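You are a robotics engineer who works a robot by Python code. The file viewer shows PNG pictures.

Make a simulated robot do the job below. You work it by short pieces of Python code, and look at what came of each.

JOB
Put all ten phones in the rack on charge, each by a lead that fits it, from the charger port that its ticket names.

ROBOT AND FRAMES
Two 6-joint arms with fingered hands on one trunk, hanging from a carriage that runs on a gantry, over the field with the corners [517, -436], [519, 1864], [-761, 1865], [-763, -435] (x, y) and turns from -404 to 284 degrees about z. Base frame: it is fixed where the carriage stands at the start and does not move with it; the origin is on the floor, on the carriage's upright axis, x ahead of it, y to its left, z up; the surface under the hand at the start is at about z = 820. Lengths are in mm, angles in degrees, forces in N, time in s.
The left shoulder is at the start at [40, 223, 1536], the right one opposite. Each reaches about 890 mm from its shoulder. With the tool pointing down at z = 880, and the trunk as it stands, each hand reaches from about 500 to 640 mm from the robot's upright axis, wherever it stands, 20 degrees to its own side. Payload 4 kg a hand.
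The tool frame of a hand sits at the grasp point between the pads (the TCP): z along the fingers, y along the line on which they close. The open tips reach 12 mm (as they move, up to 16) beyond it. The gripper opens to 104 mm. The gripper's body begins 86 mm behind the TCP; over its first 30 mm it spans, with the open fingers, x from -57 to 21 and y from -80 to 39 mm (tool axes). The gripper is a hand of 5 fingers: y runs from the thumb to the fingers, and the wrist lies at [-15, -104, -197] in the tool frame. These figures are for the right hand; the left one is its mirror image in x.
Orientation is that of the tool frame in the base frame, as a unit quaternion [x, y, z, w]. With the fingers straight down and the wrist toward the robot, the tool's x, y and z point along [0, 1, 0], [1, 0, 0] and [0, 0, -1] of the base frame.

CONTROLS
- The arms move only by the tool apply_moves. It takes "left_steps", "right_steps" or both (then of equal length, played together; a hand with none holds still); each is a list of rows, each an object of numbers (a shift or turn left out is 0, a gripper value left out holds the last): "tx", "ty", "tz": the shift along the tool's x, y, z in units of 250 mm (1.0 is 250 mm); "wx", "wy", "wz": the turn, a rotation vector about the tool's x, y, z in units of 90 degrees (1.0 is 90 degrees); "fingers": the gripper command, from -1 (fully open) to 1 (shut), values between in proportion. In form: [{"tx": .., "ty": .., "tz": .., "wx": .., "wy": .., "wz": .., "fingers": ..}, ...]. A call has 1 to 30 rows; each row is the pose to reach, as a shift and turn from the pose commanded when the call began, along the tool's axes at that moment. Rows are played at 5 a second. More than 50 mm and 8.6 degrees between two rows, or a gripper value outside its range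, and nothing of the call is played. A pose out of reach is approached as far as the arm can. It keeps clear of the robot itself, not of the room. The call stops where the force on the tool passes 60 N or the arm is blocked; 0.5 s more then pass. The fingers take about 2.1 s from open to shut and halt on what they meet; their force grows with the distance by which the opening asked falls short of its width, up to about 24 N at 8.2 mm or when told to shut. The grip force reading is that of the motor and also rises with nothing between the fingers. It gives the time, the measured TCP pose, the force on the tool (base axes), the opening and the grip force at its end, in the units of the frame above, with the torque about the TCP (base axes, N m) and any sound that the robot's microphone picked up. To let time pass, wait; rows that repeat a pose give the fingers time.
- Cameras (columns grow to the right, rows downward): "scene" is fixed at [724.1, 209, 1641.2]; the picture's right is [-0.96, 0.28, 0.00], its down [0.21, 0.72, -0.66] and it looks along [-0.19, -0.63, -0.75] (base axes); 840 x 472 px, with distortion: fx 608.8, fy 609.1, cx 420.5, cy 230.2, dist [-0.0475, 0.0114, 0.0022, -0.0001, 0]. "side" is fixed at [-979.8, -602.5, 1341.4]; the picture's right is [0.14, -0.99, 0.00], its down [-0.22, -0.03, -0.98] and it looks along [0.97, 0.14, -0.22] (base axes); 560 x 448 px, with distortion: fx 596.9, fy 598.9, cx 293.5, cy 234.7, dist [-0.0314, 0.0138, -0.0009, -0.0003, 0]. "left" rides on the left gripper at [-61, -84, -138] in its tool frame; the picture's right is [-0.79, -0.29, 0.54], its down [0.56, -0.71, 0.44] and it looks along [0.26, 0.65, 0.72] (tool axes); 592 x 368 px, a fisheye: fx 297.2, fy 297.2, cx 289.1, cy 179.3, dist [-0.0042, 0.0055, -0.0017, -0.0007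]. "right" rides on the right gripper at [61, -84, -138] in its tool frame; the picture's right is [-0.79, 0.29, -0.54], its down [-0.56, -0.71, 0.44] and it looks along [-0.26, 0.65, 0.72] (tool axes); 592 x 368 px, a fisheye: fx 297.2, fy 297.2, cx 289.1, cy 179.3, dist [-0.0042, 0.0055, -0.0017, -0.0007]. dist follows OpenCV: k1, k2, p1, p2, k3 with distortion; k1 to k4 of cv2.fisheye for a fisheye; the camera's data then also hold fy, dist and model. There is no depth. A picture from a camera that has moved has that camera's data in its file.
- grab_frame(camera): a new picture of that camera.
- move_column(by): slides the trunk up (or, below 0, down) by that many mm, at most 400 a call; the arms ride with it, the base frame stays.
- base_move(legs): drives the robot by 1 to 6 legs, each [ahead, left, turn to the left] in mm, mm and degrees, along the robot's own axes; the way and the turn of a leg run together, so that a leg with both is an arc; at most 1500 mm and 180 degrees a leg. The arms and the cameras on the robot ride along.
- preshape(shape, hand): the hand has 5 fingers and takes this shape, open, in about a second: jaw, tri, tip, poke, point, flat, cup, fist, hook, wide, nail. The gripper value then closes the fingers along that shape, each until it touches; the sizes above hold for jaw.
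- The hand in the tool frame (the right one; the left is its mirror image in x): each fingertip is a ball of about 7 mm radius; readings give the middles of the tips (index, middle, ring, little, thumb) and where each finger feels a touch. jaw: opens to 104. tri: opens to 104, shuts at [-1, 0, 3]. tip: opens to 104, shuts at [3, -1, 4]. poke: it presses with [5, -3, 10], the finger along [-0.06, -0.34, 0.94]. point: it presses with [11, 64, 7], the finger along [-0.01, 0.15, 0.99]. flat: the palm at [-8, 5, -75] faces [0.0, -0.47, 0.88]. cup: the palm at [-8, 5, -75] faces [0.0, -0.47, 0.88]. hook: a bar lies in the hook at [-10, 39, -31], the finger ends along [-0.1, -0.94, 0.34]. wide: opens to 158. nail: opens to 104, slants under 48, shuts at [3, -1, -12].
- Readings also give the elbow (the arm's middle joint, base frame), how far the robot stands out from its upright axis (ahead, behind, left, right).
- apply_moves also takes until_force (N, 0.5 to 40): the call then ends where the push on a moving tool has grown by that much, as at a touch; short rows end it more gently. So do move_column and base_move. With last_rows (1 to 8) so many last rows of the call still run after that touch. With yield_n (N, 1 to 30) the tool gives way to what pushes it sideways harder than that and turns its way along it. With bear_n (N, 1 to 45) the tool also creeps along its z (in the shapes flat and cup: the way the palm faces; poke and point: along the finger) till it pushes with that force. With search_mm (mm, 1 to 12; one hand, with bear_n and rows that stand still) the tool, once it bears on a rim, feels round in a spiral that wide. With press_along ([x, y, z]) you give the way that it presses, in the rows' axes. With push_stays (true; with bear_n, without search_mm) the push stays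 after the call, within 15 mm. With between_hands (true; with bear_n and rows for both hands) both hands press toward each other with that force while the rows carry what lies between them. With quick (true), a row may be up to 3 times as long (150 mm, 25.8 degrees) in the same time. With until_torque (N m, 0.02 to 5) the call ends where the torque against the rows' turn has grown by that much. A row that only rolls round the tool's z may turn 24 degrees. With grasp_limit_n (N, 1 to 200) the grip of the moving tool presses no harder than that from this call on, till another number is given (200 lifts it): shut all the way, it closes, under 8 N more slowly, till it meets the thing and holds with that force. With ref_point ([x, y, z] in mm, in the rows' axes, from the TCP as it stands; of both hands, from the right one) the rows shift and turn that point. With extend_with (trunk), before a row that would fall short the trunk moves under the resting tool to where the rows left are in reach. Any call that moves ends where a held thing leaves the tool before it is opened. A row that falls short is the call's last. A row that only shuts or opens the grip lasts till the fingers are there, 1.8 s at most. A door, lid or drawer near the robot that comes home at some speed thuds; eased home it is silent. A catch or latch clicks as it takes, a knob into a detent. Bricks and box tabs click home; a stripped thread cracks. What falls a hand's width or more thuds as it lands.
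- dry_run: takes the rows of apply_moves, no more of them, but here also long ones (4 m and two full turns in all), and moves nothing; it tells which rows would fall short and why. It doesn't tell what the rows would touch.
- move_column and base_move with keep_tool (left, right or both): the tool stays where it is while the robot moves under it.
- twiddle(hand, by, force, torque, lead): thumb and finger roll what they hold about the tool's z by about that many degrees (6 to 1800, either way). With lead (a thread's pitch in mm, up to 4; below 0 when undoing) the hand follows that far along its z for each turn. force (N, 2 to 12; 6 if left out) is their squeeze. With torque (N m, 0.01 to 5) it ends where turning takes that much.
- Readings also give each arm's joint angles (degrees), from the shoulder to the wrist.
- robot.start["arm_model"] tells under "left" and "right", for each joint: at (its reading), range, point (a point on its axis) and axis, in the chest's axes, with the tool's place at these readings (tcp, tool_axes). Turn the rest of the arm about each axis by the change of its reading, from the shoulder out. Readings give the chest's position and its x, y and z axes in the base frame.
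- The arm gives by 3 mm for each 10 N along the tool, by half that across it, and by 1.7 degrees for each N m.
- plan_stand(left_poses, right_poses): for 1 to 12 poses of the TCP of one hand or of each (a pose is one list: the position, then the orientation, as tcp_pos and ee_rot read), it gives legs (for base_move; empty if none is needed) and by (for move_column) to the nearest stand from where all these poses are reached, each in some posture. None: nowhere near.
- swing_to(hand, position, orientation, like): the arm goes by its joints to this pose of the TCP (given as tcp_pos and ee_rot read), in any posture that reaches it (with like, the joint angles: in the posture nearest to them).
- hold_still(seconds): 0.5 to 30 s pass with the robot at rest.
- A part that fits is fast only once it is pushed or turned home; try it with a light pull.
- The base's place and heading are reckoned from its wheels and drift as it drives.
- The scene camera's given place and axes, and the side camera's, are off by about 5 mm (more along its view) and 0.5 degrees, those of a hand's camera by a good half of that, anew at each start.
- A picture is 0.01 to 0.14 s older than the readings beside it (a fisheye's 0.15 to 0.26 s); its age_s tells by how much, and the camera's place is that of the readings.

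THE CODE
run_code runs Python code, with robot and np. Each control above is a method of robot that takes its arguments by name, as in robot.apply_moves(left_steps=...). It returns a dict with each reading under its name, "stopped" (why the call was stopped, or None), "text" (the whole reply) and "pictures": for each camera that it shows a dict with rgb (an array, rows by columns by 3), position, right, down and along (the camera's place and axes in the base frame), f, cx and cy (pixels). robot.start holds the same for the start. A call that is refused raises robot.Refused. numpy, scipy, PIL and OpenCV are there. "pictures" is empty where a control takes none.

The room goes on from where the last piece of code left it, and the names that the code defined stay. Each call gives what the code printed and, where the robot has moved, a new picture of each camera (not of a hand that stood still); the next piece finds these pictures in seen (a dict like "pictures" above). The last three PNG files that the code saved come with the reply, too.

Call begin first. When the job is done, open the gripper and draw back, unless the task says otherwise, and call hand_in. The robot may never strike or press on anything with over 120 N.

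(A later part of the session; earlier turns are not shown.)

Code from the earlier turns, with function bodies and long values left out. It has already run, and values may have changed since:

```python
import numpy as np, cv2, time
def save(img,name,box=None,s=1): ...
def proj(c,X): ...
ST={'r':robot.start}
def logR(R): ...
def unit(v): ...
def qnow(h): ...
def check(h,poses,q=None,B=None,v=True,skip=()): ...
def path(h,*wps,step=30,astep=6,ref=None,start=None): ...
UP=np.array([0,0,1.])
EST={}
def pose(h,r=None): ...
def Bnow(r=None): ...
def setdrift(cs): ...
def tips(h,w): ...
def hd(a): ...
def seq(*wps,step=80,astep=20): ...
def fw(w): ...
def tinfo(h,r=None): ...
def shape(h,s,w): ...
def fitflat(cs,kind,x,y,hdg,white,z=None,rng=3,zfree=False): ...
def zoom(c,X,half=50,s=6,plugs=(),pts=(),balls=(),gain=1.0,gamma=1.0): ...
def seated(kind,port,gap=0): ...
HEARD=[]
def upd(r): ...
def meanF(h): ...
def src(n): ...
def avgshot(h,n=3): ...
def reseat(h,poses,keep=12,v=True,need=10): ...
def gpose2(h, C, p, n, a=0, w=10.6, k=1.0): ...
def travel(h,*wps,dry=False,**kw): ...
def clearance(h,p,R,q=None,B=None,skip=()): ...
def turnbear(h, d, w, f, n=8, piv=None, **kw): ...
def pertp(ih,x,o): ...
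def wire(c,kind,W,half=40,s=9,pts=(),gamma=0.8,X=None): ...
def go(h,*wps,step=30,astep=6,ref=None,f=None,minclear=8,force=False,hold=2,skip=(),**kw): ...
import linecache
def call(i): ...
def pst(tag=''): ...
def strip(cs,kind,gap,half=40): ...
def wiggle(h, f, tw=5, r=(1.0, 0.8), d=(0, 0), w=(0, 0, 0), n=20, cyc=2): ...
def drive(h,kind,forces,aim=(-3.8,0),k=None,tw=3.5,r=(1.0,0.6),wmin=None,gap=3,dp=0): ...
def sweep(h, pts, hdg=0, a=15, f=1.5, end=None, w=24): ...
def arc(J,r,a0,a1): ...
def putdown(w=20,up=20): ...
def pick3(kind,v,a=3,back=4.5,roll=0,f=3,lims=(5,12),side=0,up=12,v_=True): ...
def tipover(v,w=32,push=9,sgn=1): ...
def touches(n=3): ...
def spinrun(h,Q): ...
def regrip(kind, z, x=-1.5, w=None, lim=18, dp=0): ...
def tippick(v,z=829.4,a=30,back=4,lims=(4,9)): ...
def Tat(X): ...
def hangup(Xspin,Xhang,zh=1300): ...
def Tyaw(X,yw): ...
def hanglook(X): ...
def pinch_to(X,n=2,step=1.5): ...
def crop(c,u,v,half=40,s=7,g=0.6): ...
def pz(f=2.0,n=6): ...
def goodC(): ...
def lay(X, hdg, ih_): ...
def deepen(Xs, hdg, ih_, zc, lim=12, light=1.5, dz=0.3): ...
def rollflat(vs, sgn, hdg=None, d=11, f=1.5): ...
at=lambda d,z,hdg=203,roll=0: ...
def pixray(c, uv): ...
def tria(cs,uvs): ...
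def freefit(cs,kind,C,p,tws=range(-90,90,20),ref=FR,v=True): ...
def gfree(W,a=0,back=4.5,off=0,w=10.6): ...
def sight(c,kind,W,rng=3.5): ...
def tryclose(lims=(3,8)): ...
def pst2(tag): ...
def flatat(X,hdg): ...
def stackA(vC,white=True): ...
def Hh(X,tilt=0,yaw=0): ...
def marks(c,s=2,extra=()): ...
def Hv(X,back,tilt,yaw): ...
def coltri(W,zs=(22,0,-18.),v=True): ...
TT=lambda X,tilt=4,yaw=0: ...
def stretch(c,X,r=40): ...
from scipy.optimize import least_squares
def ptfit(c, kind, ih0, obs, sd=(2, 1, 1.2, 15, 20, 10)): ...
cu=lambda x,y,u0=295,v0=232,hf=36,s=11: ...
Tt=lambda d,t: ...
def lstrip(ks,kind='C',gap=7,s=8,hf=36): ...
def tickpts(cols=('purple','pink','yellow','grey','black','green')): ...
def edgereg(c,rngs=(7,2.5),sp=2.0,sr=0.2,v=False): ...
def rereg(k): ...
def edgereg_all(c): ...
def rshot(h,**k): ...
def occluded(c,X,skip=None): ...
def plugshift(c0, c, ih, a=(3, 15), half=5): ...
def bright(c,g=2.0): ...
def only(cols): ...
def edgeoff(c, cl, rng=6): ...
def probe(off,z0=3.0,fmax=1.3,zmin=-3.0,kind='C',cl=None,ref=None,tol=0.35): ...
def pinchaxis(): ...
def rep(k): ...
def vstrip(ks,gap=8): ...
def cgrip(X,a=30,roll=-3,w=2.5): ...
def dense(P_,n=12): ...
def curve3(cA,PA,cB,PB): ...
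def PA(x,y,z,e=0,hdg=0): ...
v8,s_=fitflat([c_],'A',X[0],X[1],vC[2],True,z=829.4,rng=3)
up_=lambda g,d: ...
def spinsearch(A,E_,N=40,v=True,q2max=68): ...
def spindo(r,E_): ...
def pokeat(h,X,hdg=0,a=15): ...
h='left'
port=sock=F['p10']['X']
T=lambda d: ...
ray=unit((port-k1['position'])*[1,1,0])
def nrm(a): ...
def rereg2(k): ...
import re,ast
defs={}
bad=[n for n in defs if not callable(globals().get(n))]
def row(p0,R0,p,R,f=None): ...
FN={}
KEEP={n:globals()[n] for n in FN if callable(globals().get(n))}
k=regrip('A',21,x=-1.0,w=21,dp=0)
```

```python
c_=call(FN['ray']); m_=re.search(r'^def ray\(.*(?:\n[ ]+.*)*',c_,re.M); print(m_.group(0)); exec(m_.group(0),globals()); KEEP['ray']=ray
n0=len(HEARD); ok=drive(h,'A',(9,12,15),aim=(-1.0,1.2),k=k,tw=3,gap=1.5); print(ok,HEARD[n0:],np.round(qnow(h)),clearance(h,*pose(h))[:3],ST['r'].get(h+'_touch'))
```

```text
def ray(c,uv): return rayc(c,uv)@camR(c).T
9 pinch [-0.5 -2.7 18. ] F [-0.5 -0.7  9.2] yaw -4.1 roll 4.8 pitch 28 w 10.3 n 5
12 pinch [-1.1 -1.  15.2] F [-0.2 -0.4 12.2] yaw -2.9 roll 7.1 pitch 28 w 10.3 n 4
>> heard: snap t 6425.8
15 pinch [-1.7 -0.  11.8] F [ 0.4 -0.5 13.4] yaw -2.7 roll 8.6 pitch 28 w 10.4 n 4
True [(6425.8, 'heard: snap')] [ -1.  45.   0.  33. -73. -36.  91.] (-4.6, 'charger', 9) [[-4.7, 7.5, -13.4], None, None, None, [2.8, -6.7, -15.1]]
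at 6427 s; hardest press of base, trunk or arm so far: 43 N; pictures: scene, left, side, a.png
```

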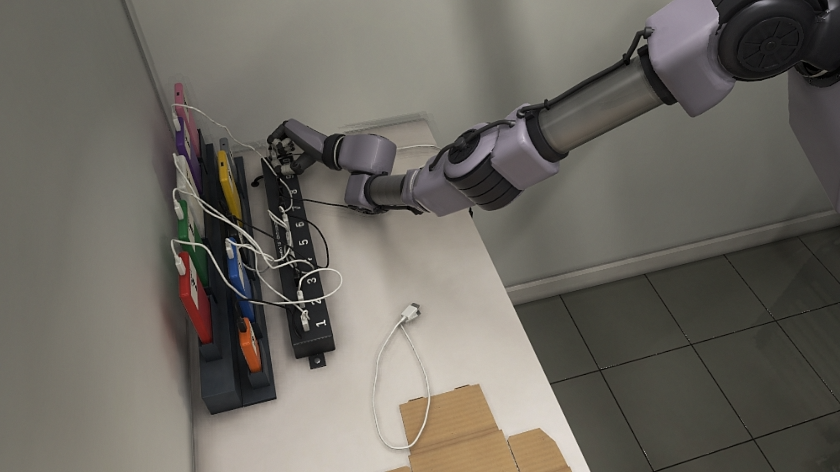

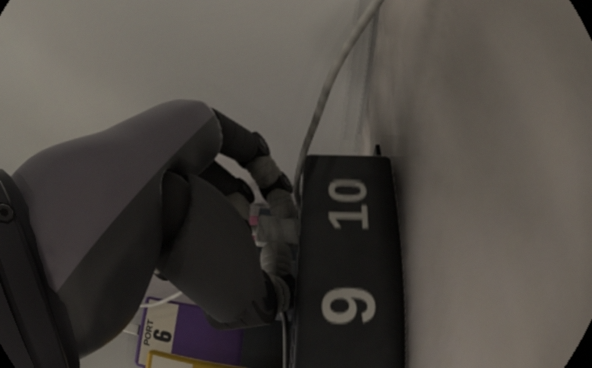

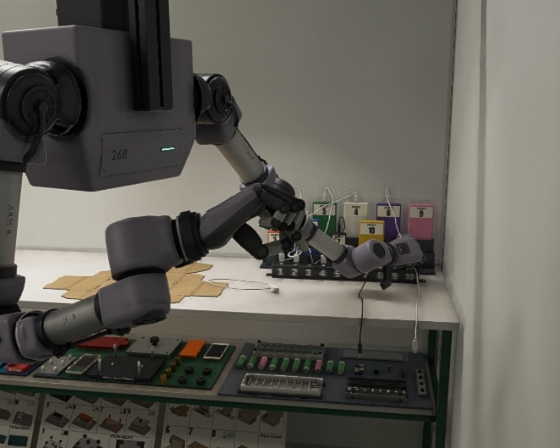

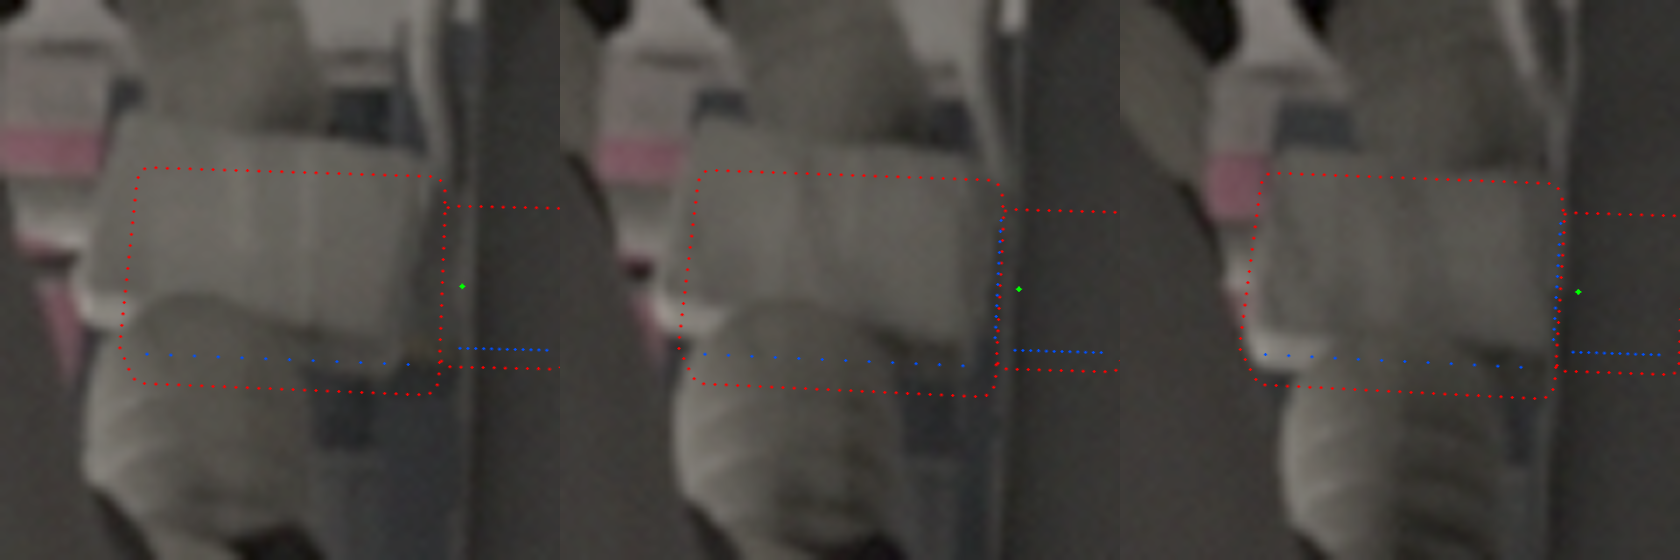

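```python
def letgo(w1=18,w2=22,up=6,back=60,lift_=35,side=0):
    turnbear(h,(0,0.3),(0,0,0),0.9 if False else 1.0,n=10); upd(robot.apply_moves(**{h+'_steps':[{'fingers':fw(w1)}]*4})); EST[h]=None; tinfo(h)
    t=np.array(ST['r'][h+'_fingertips'])
    if t[0,1]-t[4,1]<w1+10: raise RuntimeError('did not open')
    p,R=pose(h); r=go(h,(p+[0,0,up],R),step=1.5,minclear=-14); upd(robot.apply_moves(**{h+'_steps':[{'fingers':fw(w2)}]*4})); EST[h]=None; tinfo(h)
    p,R=pose(h); r=go(h,(p+[-24,0,6],R),step=4,minclear=-14,until_force=4)
    if r['stopped']: raise RuntimeError('caught on the way back')
    go(h,(p+[-back,side,lift_],R),step=8,minclear=-14)
letgo(); c=avgshot(h,4); print(HEARD[n0:],meanF(h),c['n'])
save(wire(c,'A',seated('A',port,1)[1:],90,5,[port],0.55),'a.png')
```

```text
l w 17.7 g 0.0 F [0.67, -1.26, 2.13] I [-7.4, 14.8, -11.8] T [0.3, -17.0, -12.8] touch [None, None, None, None, [-4.2, -40.7, -15.0]] [] 
l w 21.7 g 0.2 F [0.19, 0.02, 0.56] I [-8.1, 17.9, -11.3] T [-0.6, -19.5, -12.7] touch [None, None, None, None, [-4.9, -44.4, -14.8]] [] 
[(6425.8, 'heard: snap')] [-0.04 -0.32 -0.09] 5
at 6438 s; hardest press of base, trunk or arm so far: 43 N; pictures: scene, left, side, a.png
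```

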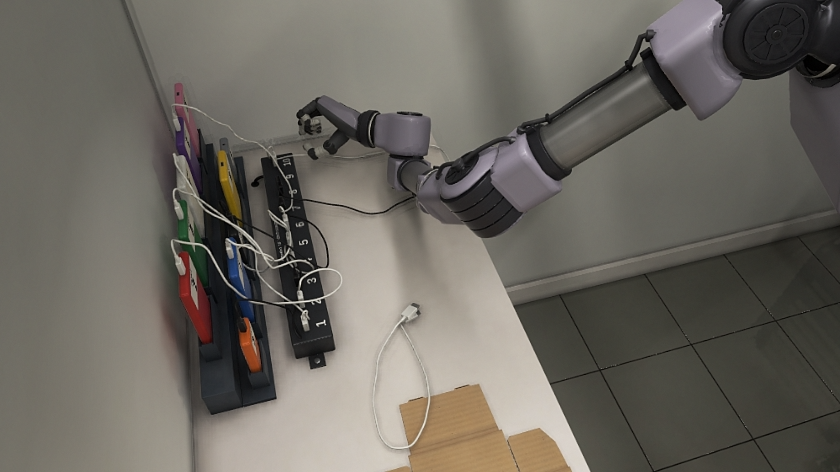

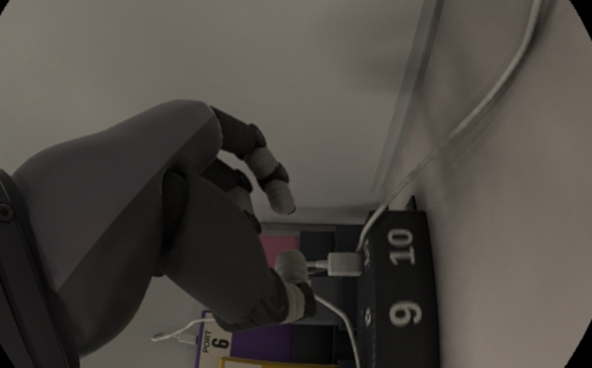

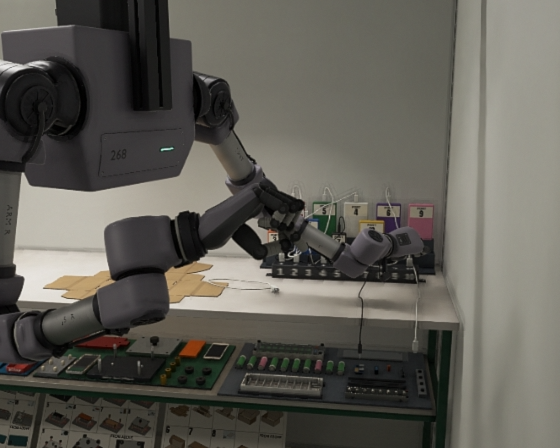

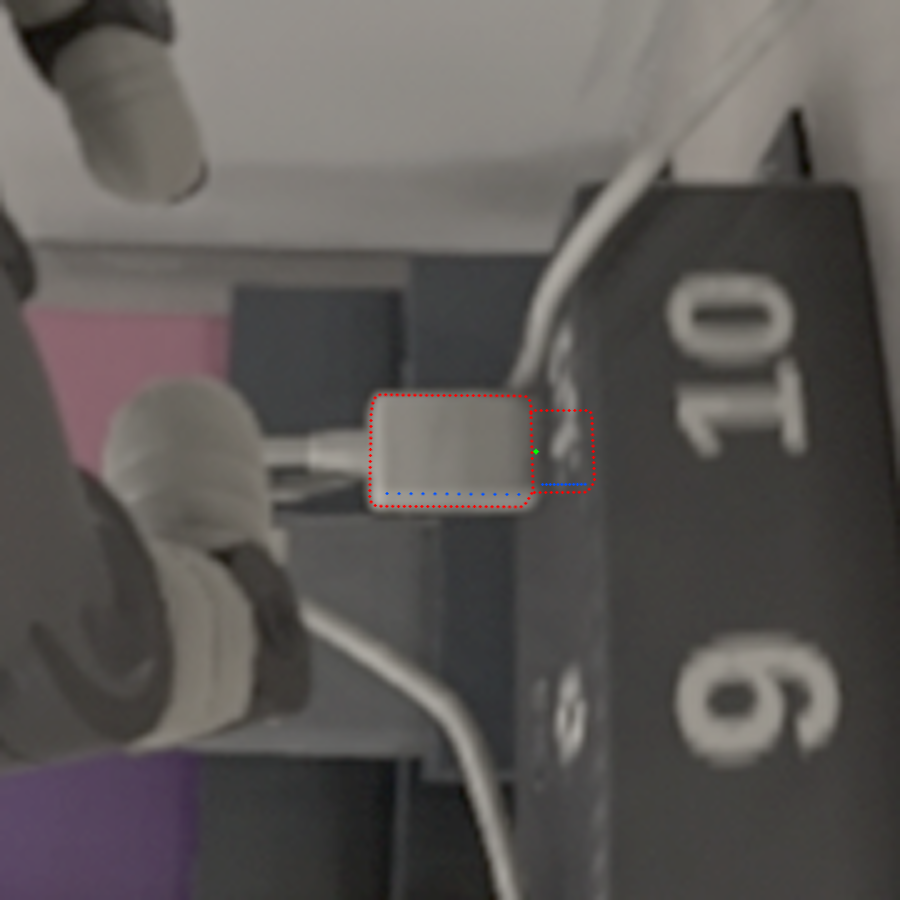

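```python
print(src('tippick')); print(src('stackA'))
idx=[i for i in range(300,600) if 'tippick(' in (call(i) or '') and 'def tippick' not in call(i)]; print(idx)
i0=idx[-1]
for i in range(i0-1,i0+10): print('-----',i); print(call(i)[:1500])
```

```text
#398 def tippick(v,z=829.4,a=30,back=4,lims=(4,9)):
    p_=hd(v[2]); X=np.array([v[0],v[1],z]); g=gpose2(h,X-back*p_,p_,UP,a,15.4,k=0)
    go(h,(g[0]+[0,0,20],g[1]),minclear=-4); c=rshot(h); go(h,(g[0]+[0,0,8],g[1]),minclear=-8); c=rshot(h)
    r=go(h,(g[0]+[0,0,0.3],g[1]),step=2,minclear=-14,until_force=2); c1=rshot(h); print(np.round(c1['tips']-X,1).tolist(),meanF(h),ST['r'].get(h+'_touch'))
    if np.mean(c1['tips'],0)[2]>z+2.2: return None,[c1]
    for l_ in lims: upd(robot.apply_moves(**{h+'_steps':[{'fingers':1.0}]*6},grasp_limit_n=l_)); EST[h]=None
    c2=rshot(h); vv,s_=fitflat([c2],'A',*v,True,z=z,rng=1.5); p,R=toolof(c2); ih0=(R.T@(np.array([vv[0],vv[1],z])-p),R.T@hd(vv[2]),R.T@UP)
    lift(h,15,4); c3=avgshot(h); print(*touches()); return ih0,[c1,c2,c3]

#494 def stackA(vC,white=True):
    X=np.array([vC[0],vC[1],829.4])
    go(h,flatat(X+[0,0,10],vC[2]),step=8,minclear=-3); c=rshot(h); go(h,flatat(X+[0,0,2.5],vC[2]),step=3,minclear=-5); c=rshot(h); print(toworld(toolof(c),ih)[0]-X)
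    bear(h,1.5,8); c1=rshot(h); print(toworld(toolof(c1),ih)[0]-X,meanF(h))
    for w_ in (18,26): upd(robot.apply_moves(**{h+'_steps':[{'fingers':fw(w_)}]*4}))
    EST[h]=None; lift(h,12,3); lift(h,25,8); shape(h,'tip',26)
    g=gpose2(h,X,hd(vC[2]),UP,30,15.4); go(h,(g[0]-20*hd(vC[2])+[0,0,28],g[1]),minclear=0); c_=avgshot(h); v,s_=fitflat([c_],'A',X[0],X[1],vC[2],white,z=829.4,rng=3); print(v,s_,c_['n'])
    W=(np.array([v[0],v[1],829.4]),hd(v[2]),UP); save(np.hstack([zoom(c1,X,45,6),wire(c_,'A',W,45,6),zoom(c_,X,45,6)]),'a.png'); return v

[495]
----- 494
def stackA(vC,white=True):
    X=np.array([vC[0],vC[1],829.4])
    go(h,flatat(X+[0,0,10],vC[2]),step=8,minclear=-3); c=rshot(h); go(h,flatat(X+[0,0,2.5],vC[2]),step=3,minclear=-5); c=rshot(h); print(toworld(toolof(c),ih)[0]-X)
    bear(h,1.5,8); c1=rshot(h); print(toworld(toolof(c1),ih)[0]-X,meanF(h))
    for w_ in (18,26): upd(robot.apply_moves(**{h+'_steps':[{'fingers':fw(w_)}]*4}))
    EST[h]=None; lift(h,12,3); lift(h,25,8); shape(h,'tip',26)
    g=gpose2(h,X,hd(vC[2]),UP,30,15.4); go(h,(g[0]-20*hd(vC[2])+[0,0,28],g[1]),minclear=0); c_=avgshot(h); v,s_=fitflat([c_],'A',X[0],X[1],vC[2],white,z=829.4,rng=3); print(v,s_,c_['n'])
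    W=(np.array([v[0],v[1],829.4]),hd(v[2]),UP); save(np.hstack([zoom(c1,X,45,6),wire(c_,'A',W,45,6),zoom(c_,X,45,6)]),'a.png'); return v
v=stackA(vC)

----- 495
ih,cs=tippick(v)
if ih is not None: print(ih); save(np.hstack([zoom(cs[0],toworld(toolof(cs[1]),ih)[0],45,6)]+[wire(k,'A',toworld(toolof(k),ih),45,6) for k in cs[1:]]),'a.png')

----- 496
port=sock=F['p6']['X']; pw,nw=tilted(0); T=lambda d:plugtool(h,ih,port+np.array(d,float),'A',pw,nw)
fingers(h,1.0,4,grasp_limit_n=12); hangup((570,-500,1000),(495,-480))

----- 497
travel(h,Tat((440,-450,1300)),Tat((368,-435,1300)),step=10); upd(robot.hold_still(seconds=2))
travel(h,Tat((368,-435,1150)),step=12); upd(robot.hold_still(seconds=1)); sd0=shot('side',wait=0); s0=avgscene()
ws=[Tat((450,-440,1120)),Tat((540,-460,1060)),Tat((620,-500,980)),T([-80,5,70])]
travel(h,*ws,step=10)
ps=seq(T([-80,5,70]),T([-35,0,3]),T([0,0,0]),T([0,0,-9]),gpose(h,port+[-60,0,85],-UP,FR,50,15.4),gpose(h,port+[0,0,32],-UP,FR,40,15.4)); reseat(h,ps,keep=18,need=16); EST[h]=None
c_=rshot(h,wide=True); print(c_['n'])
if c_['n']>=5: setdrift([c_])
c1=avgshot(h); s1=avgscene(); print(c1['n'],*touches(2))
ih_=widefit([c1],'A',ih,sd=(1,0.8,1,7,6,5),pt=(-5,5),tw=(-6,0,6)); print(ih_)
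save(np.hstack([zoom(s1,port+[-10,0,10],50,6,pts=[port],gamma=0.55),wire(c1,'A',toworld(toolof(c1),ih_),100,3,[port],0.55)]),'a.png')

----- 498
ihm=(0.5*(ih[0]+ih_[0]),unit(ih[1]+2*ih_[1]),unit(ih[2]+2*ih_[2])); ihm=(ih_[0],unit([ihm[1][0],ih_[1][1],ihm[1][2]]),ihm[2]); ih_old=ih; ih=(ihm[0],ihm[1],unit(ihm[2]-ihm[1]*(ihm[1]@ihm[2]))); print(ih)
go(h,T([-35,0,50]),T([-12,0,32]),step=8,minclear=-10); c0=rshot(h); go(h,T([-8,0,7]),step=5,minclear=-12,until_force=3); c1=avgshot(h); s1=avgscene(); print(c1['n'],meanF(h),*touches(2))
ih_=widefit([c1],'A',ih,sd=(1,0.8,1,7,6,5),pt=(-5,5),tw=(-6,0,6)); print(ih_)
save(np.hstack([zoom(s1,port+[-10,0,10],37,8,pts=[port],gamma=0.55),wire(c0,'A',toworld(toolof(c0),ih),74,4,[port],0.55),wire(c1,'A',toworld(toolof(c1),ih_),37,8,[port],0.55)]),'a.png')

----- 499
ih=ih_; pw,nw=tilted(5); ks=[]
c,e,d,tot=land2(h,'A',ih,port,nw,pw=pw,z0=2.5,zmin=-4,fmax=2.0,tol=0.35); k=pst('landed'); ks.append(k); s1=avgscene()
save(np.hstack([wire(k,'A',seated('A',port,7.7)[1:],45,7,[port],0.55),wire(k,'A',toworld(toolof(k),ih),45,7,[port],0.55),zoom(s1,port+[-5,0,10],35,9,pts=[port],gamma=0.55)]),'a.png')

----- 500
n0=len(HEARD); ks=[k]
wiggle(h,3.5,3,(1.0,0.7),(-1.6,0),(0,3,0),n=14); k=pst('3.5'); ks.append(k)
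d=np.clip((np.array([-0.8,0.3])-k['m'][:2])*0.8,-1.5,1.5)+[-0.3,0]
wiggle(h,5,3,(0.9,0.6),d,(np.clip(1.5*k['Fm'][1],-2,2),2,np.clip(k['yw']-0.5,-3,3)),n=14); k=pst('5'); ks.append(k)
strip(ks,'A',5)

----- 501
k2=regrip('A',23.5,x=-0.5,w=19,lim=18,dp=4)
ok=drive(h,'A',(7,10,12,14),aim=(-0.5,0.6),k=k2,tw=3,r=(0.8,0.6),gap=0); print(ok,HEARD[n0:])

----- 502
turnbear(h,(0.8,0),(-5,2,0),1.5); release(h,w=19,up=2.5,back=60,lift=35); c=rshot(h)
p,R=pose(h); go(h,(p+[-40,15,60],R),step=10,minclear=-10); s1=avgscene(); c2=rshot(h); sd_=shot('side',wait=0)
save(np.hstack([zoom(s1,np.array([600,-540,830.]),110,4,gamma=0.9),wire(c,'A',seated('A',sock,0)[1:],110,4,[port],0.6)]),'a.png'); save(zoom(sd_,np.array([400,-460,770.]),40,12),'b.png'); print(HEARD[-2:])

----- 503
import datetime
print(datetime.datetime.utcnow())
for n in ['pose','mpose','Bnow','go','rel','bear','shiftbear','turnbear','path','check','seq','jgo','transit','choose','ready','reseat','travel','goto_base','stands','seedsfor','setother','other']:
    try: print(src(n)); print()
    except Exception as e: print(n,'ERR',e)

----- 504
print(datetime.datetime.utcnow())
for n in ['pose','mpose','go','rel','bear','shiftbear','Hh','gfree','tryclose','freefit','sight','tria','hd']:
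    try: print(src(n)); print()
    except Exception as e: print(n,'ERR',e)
at 6438 s; hardest press of base, trunk or arm so far: 43 N; pictures: none, as the robot has not moved
```

```python
p_,R_=pose(h); go(h,(p_+[-70,30,90],R_),step=12,minclear=0); shape(h,'tip',26); EST[h]=None
X8=np.array([v8[0],v8[1],829.4]); print(v8)
def tp_(d,hd_=v8[2],a=30): g=gpose2(h,X8,hd(hd_),UP,a,15.4,k=0); return (g[0]+np.array(d,float),g[1])
ws=[tp_([-20,-230,190],-170,45),tp_([-30,-80,130],-150,35),tp_([-20*hd(v8[2])[0],-20*hd(v8[2])[1],32])]
print([clearance(h,*g)[:3] for g in ws+[tp_([0,0,0])]])
st_=travel(h,*ws,dry=True)
```

```text
[ 578.96 -321.94  219.44]
[(159.2, 'yellow', 0), (130.2, 'charger', 13), (40.6, 'charger', 13), (17.8, 'table', 19)]
  stand [ -50. -220. 1490.  -70.] poses 14 score 28 [-18  48  63 110 -26 -24]
at 6444 s; hardest press of base, trunk or arm so far: 43 N; pictures: scene, left, side
```

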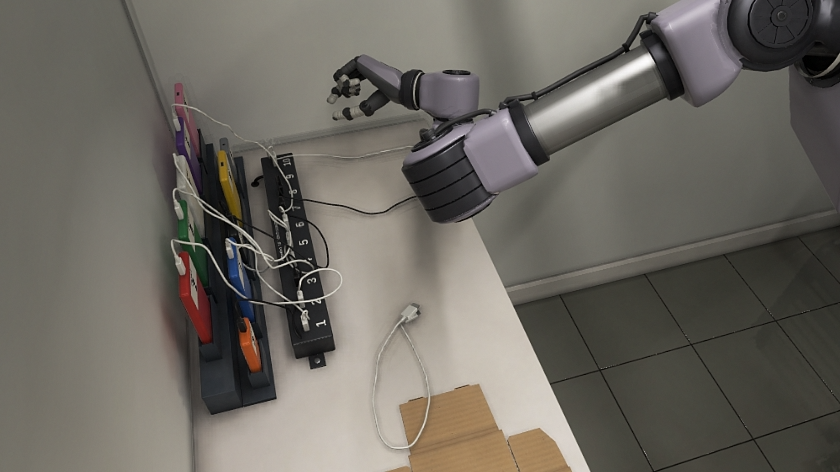

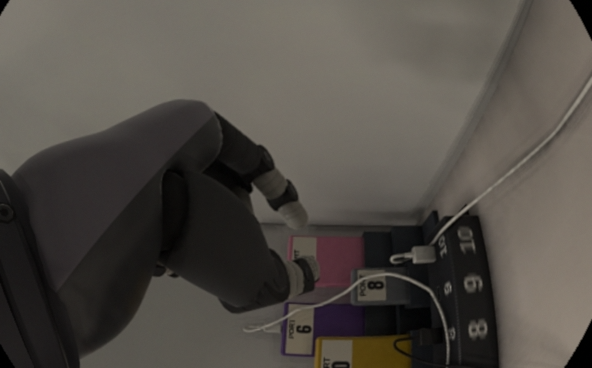

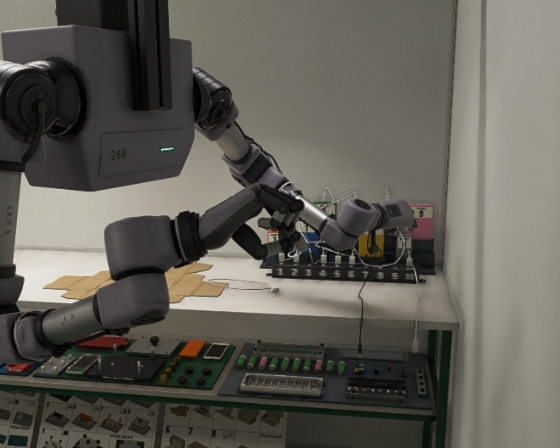

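```python
ws=[tp_([-20,-230,190],-170,0),tp_([-30,-80,130],-150,20),tp_([-20*hd(v8[2])[0],-20*hd(v8[2])[1],45])]
travel(h,*ws,minclear=5); EST[h]=None
ps=seq(ws[-1],tp_([0,0,0]),tp_([0,0,100])); reseat(h,ps,keep=18,need=16); EST[h]=None
c_=rshot(h,wide=True); print(c_['n'],Bnow(),np.round(qnow(h)))
if c_['n']>=5: setdrift([c_])
go(h,tp_([-20*hd(v8[2])[0],-20*hd(v8[2])[1],30]),minclear=0); c_=avgshot(h,4); v,s_=fitflat([c_],'A',*v8,True,z=829.4,rng=4.5); print(v,s_,c_['n'])
W=(np.array([v[0],v[1],829.4]),hd(v[2]),UP); save(np.hstack([wire(c_,'A',W,45,7,gamma=0.8),zoom(c_,X8,45,7)]),'a.png')
```

```text
stand [   0.  -20. 1340.  -80.] poses 11 score 24 [-40  65  99  22 -16  94]
reseat 37 [   0.   30. 1340.  -80.] way 28 [-22  54  97  38 -32  67] [-29  66 106  32 -31  86]
10 [  -0.47   29.26 1342.4   -79.98] [-22.  54.   0.  97.  38. -32.  66.]
drift yaw -0.28 at work [-0.21  1.83  0.  ]
[ 580.3  -325.73  216.4 ] 0.27273946242358776 10
at 6463 s; hardest press of base, trunk or arm so far: 43 N; pictures: scene, right, left, side, a.png
```

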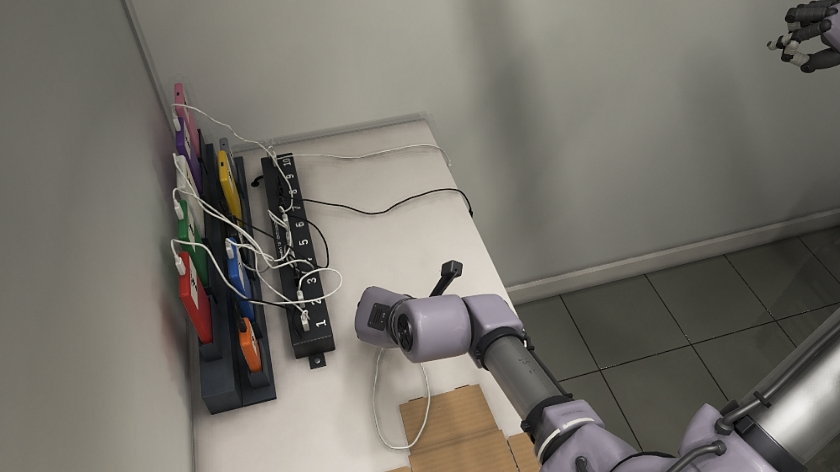

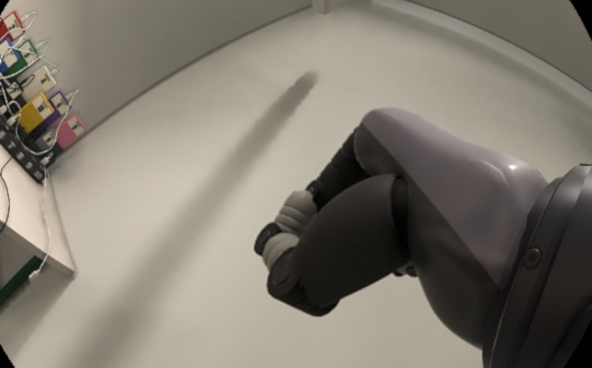

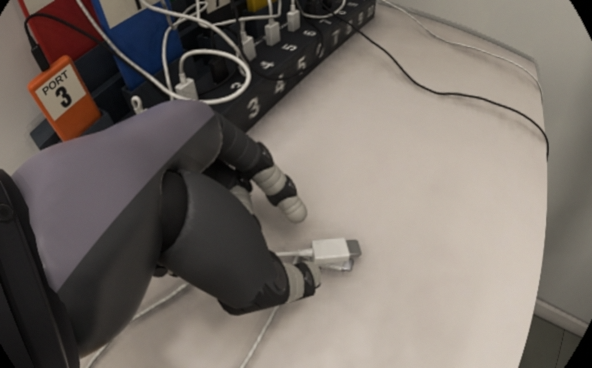

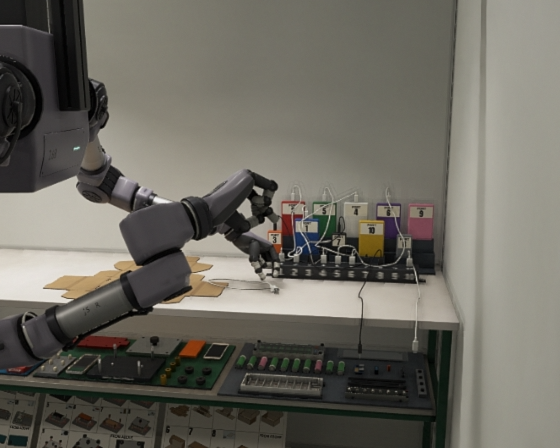

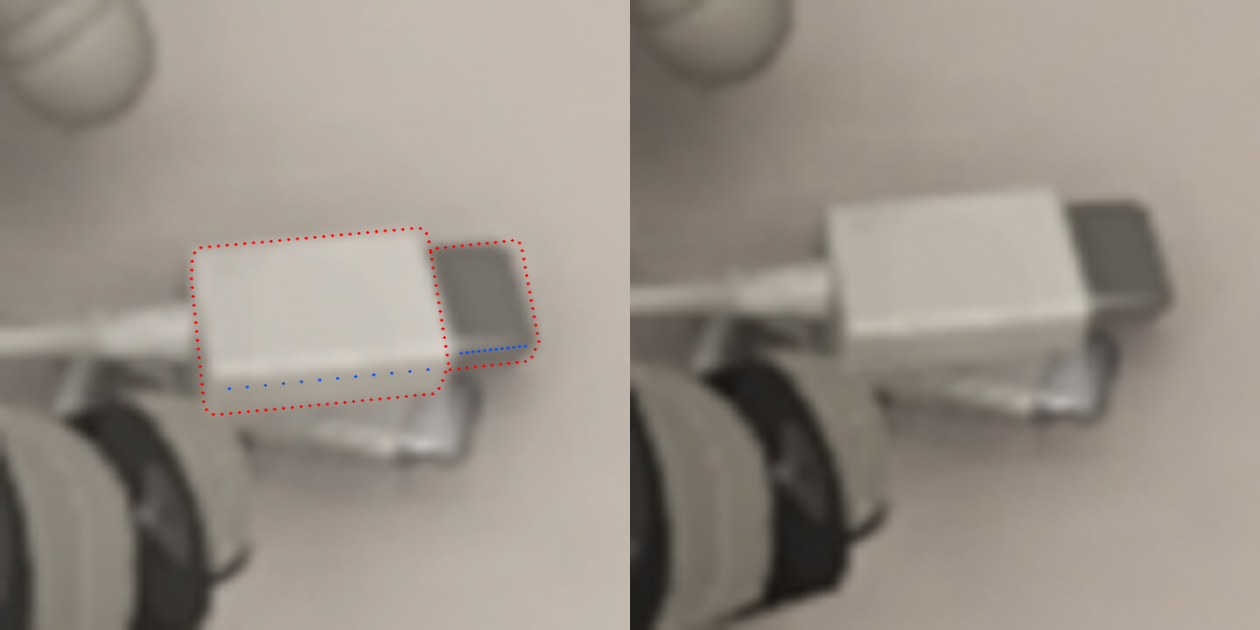

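```python
print(src('freefit')); print(src('ptfit')); print(src('cu'))
cA=c_; g=tp_([-25*hd(250)[0]-0,-25*hd(250)[1],50],250,15); print(clearance(h,*g)[:3],check(h,path(h,g),v=False))
go(h,g,minclear=0); cB=avgshot(h,4); print(cB['n'])
save(np.hstack([zoom(cA,X8,45,7),zoom(cB,X8,45,7)]),'a.png')
```

```text
#467 def freefit(cs,kind,C,p,tws=range(-90,90,20),ref=FR,v=True):
    p=unit(p); n=unit(ref-p*(p@ref)); W0=(np.array(C,float),p,n); occs=[fingerocc(c,c['hand'],c.get('ft',ST['r'][c['hand']+'_fingertips'])) for c in cs]
    f=lambda x,sig:-np.mean([escore2(c,kind,*pertp(W0,x,W0[0]),sig,o) for c,o in zip(cs,occs)]); out=[]
    for t in tws:
        x=np.array([0,0,0,t,0,0.]); st=np.array([1,1,1,8,4,4.])
        for sig in (1.2,0.6):
            s_=minimize(f,x,args=(sig,),method='Nelder-Mead',options=dict(initial_simplex=np.vstack([x,x+np.diag(st)]),xatol=0.05,fatol=1e-5,maxfev=250)); x=s_.x; st=st*0.5
        out.append((s_.fun,x))
    out.sort(key=lambda t:t[0])
    if v: print([(round(-float(a),3),np.round(x,1).tolist()) for a,x in out[:4]])
    return pertp(W0,out[0][1],W0[0])

#534 def ptfit(c,kind,ih0,obs,sd=(2,1,1.2,15,20,10)):
    # obs: ((along p, along s, along n) in plug axes, pixel)
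    ct=toolcam(c); tp=ST['r'][c['hand']+'_fingertips']; m=(np.array(tp[0])+np.array(tp[4]))/2; o=ih0[0]+ih0[1]*((m-ih0[0])@ih0[1])
    def res(x):
        C,p,n=pertp(ih0,x,o); s_=np.cross(n,p); r=[(proj(ct,C+a*p+b*s_+d*n)-uv)/0.7 for (a,b,d),uv in obs]; return np.concatenate(r+[x/np.array(sd)])
    s=least_squares(res,np.zeros(6)); print(np.round(s.x,1),np.round(s.fun[:-6]*0.7,1)); return pertp(ih0,s.x,o)

None
(75.0, 'table', 10) {'n': 6, 'bad': None, 'margin': 40, 'jump': 10, 'clear': (52.2, 'charger', 13, 0), 'q': array([-11.,  35.,   0., 104.,  -0., -72.,  90.])}
16
at 6466 s; hardest press of base, trunk or arm so far: 43 N; pictures: scene, left, side, a.png
```

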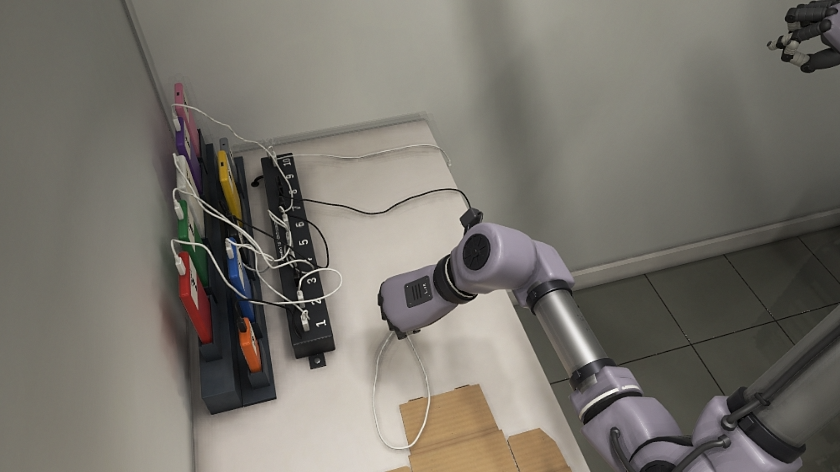

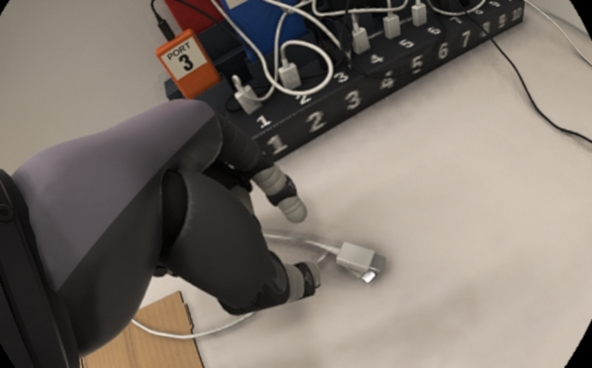

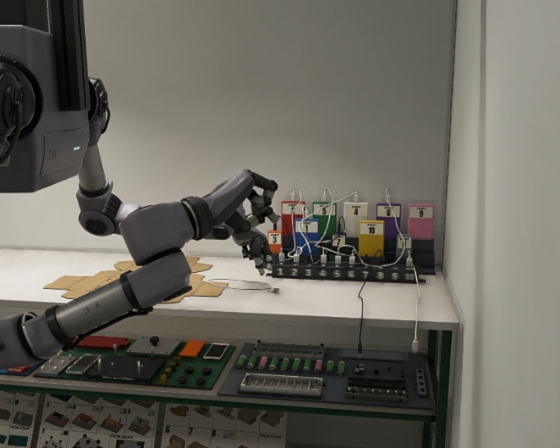

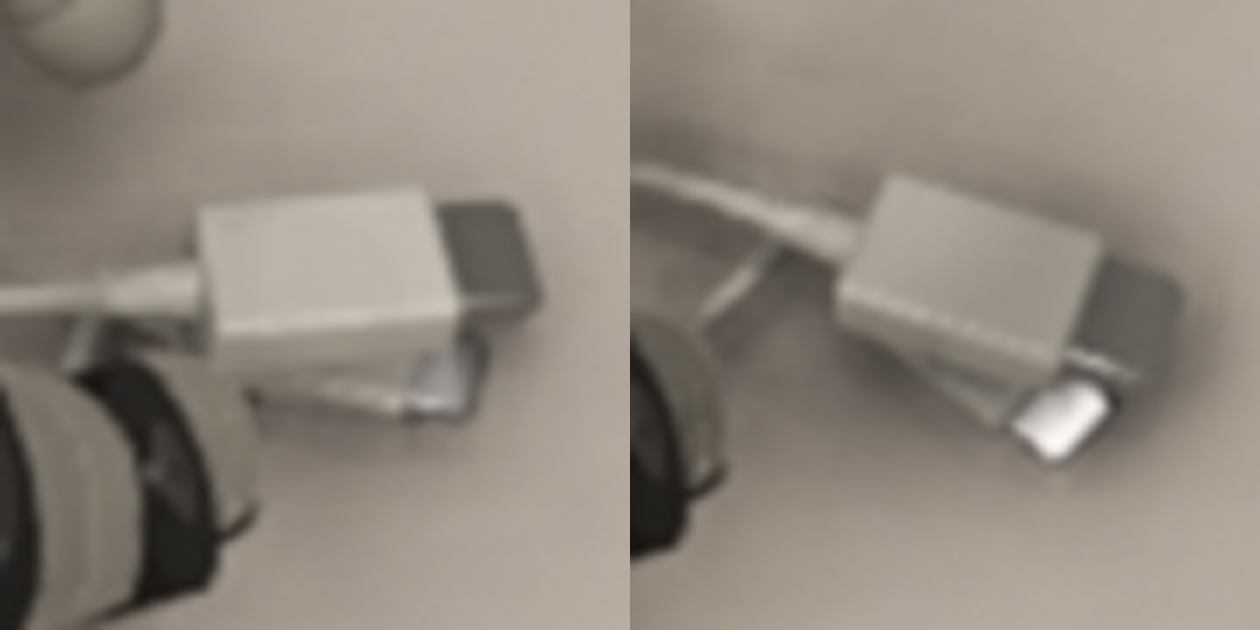

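```python
print(src('zoom')); print(src('pertp'))
def zpx(c,X,half,s,uv):
    q=np.round(proj(c,np.array(X,float))).astype(int); return q-half+(np.array(uv,float)+0.5)/s-0.5
def mfit(obs,W0,sd=(5,5,5,30,20,20)):
    def res(x):
        C,p,n=pertp(W0,x,W0[0]); s_=np.cross(n,p); return np.concatenate([(proj(c,C+a*p+b*s_+d*n)-uv)/0.5 for c,(a,b,d),uv in obs]+[x/np.array(sd)])
    s=least_squares(res,np.zeros(6),loss='soft_l1'); print(np.round(s.x,1),np.round(s.fun[:-6]*0.5,1)); return pertp(W0,s.x,W0[0])
# s = n x p points to the index side for the left hand
L_,W_,T_=11.5,7.5,3.5
obs=[(cA,k_,zpx(cA,X8,45,7,u)) for k_,u in (((-L_,W_,T_),(200,212)),((L_,W_,T_),(420,187)),((L_,-W_,T_),(457,312)),((-L_,-W_,T_),(218,335)),((L_,-W_,-T_),(457,357)))]
obs+=[(cB,k_,zpx(cB,X8,45,7,u)) for k_,u in (((-L_,W_,T_),(262,172)),((L_,W_,T_),(475,240)),((L_,-W_,T_),(425,360)),((-L_,-W_,T_),(208,287)),((-L_,-W_,-T_),(208,325)))]
W=mfit(obs,(np.array([580,-325,827.]),hd(217),UP)); print(W,np.degrees(np.arctan2(W[1][1],W[1][0])),np.degrees(np.arcsin(W[1][2])),np.degrees(np.arcsin(np.cross(W[2],W[1])[2])))
save(np.hstack([wire(cA,'A',W,45,7,gamma=0.8),wire(cB,'A',W,45,7,gamma=0.8)]),'a.png')
```

```text
#29 def zoom(c,X,half=50,s=6,plugs=(),pts=(),balls=(),gain=1.0,gamma=1.0):
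    u,v=np.round(proj(c,X)).astype(int); im=cv2.copyMakeBorder(c['rgb'],600,600,600,600,cv2.BORDER_CONSTANT)[v-half+600:v+half+600,u-half+600:u+half+600]
    if gamma!=1 or gain!=1: im=np.clip(255*gain*(im/255.)**gamma,0,255).astype(np.uint8)
    im=cv2.resize(im,None,fx=s,fy=s,interpolation=cv2.INTER_CUBIC); T2=lambda q:tuple(np.round(((q-[u-half,v-half]+.5)*s-.5)*16).astype(int).tolist()); T=lambda P_:T2(proj(c,P_))
    for pl in plugs:
        for q in outline(c,*pl)[0]: cv2.circle(im,T2(q),14,(255,0,0),-1,cv2.LINE_AA,4)
    for P_ in pts: cv2.circle(im,T(P_),36,(0,255,0),-1,cv2.LINE_AA,4)
    for P_ in balls: cv2.circle(im,T(P_),int(16*s*7*c['f']/np.linalg.norm(P_-c['position'])),(0,200,255),1,cv2.LINE_AA,4)
    return im

#268 def pertp(ih,x,o):
    C,p,n=ih; s_=np.cross(n,p); M=np.stack([p,s_,n],1); R=rv(M@x[3:6]); return o+R@(C-o)+M@x[:3],R@p,R@n

[ -0.1   0.8   1.8 -14.5   3.7   1.5] [-0.9 -0.4  0.7  0.2  0.1 -0.5 -0.3 -0.3 -1.4 -0.7  0.1  0.4  0.1  0.1  0.2  0.5 -0.2  0.6 -0.1  0.3]
(array([ 580.55, -325.57,  828.81]), array([-0.79, -0.61, -0.07]), array([ 0.1 , -0.24,  0.97])) -141.95197961629364 -3.8123340159896655 -14.455363065502171
at 6466 s; hardest press of base, trunk or arm so far: 43 N; pictures: a.png
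```

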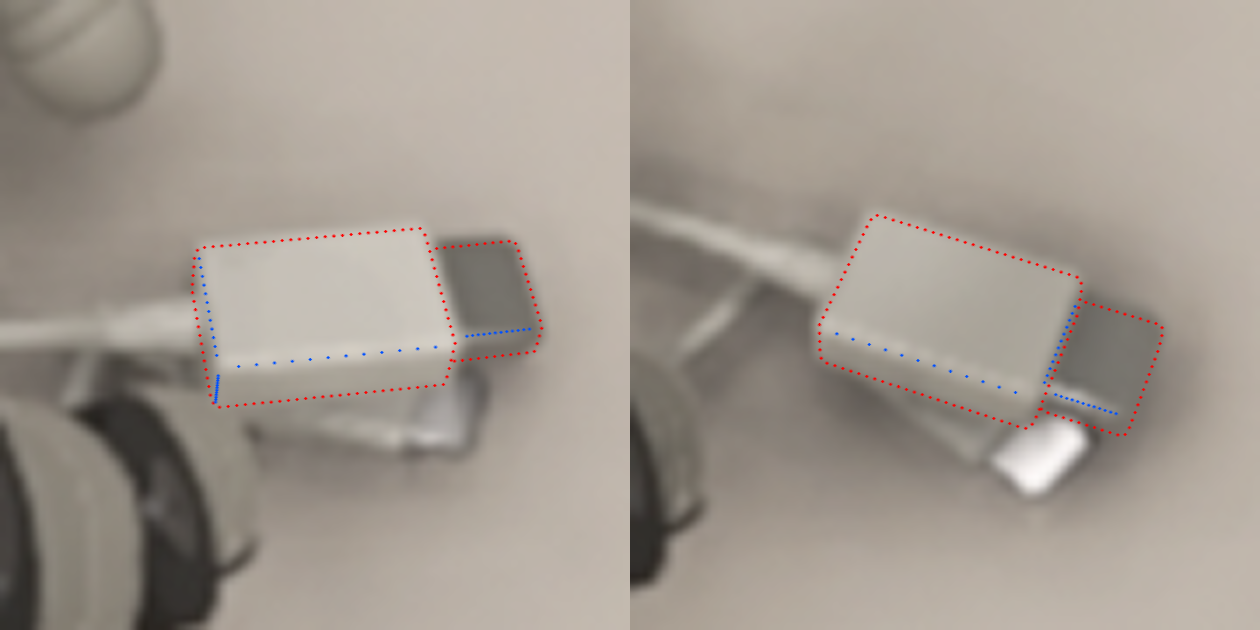

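```python
W8=W; p8=hd(-142); n8=unit(0.55*W8[2]+0.45*UP); Xg=W8[0]-4*W8[1]+[0,0,0.5]
g=gpose2(h,Xg,p8,n8,30,15.4,k=0); print(clearance(h,*g)[:3],np.round([g[0]+g[1]@t for t in tips(h,15.4)],1),np.round([g[0]+g[1]@t for t in tips(h,26)],1))
go(h,(g[0]+[0,0,24],g[1]),minclear=-4); c=rshot(h); go(h,(g[0]+[0,0,9],g[1]),minclear=-8); c=rshot(h)
r=go(h,(g[0]+[0,0,1.5],g[1]),step=2,minclear=-14,until_force=2); c1=avgshot(h); s8=np.cross(W8[2],W8[1]); M8=np.stack([W8[1],s8,W8[2]],1)
print(r['stopped'],np.round((c1['tips']-W8[0])@M8,1).tolist(),np.round(c1['tips'][:,2],1),meanF(h),ST['r'].get(h+'_touch'),c1['n'])
save(zoom(c1,W8[0],55,7,[('A',*W8)],balls=c1['tips']),'a.png')
```

```text
(15.8, 'table', 18) [[ 592.9 -334.9  827.5]
 [ 574.5 -311.3  831.7]] [[ 596.6 -338.6  826.6]
 [ 570.6 -307.9  832.8]]
STOPPED stopped in row 6 (left hand): the force on the tool changed by as much as was asked; the commanded pose now lies on the row's line, as far along as the tool got
Traceback (most recent call last):
  File "code674", line 5, in <module>
    print(r['stopped'],np.round((c1['tips']-W8[0])@M8,1).tolist(),np.round(c1['tips'][:,2],1),meanF(h),ST['r'].get(h+'_touch'),c1['n'])
                                                                           ~~~~~~~~~~^^^^^
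TypeError: list indices must be integers or slices, not tuple
at 6473 s; hardest press of base, trunk or arm so far: 43 N; pictures: scene, left, side
```

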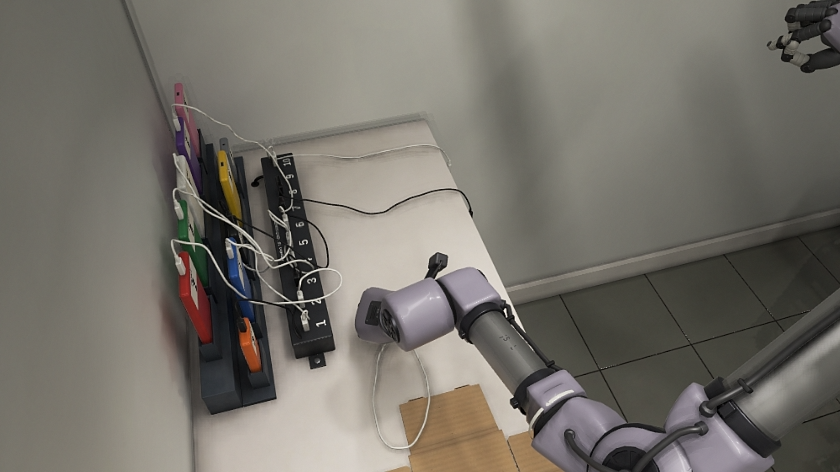

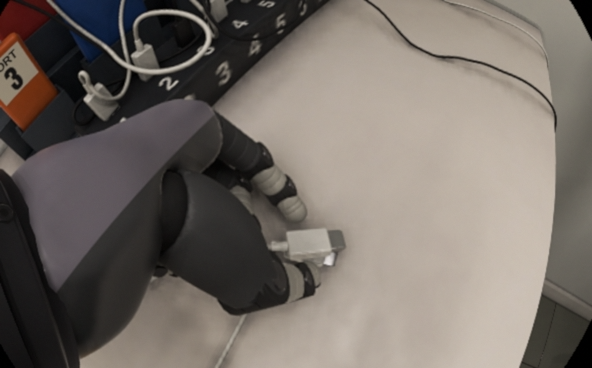

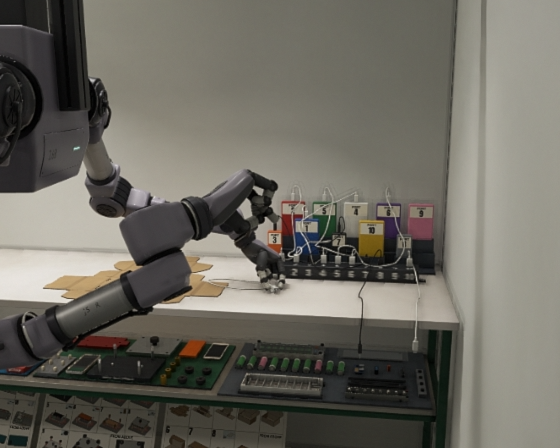

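```python
c1=avgshot(h); tp1=np.array(c1['tips'])
print(np.round((tp1-W8[0])@M8,1).tolist(),np.round(tp1[:,2],1),meanF(h),ST['r'].get(h+'_touch'),c1['n'])
save(zoom(c1,W8[0],55,7,[('A',*W8)],balls=tp1),'a.png')
```

```text
[[-4.9, 19.5, 6.8], [-3.6, -19.3, 1.8]] [830.8 835.6] [-0.48  0.79  2.63] [[-3.6, 20.8, 11.7], None, None, None, None] 7
at 6474 s; hardest press of base, trunk or arm so far: 43 N; pictures: scene, side, a.png
```

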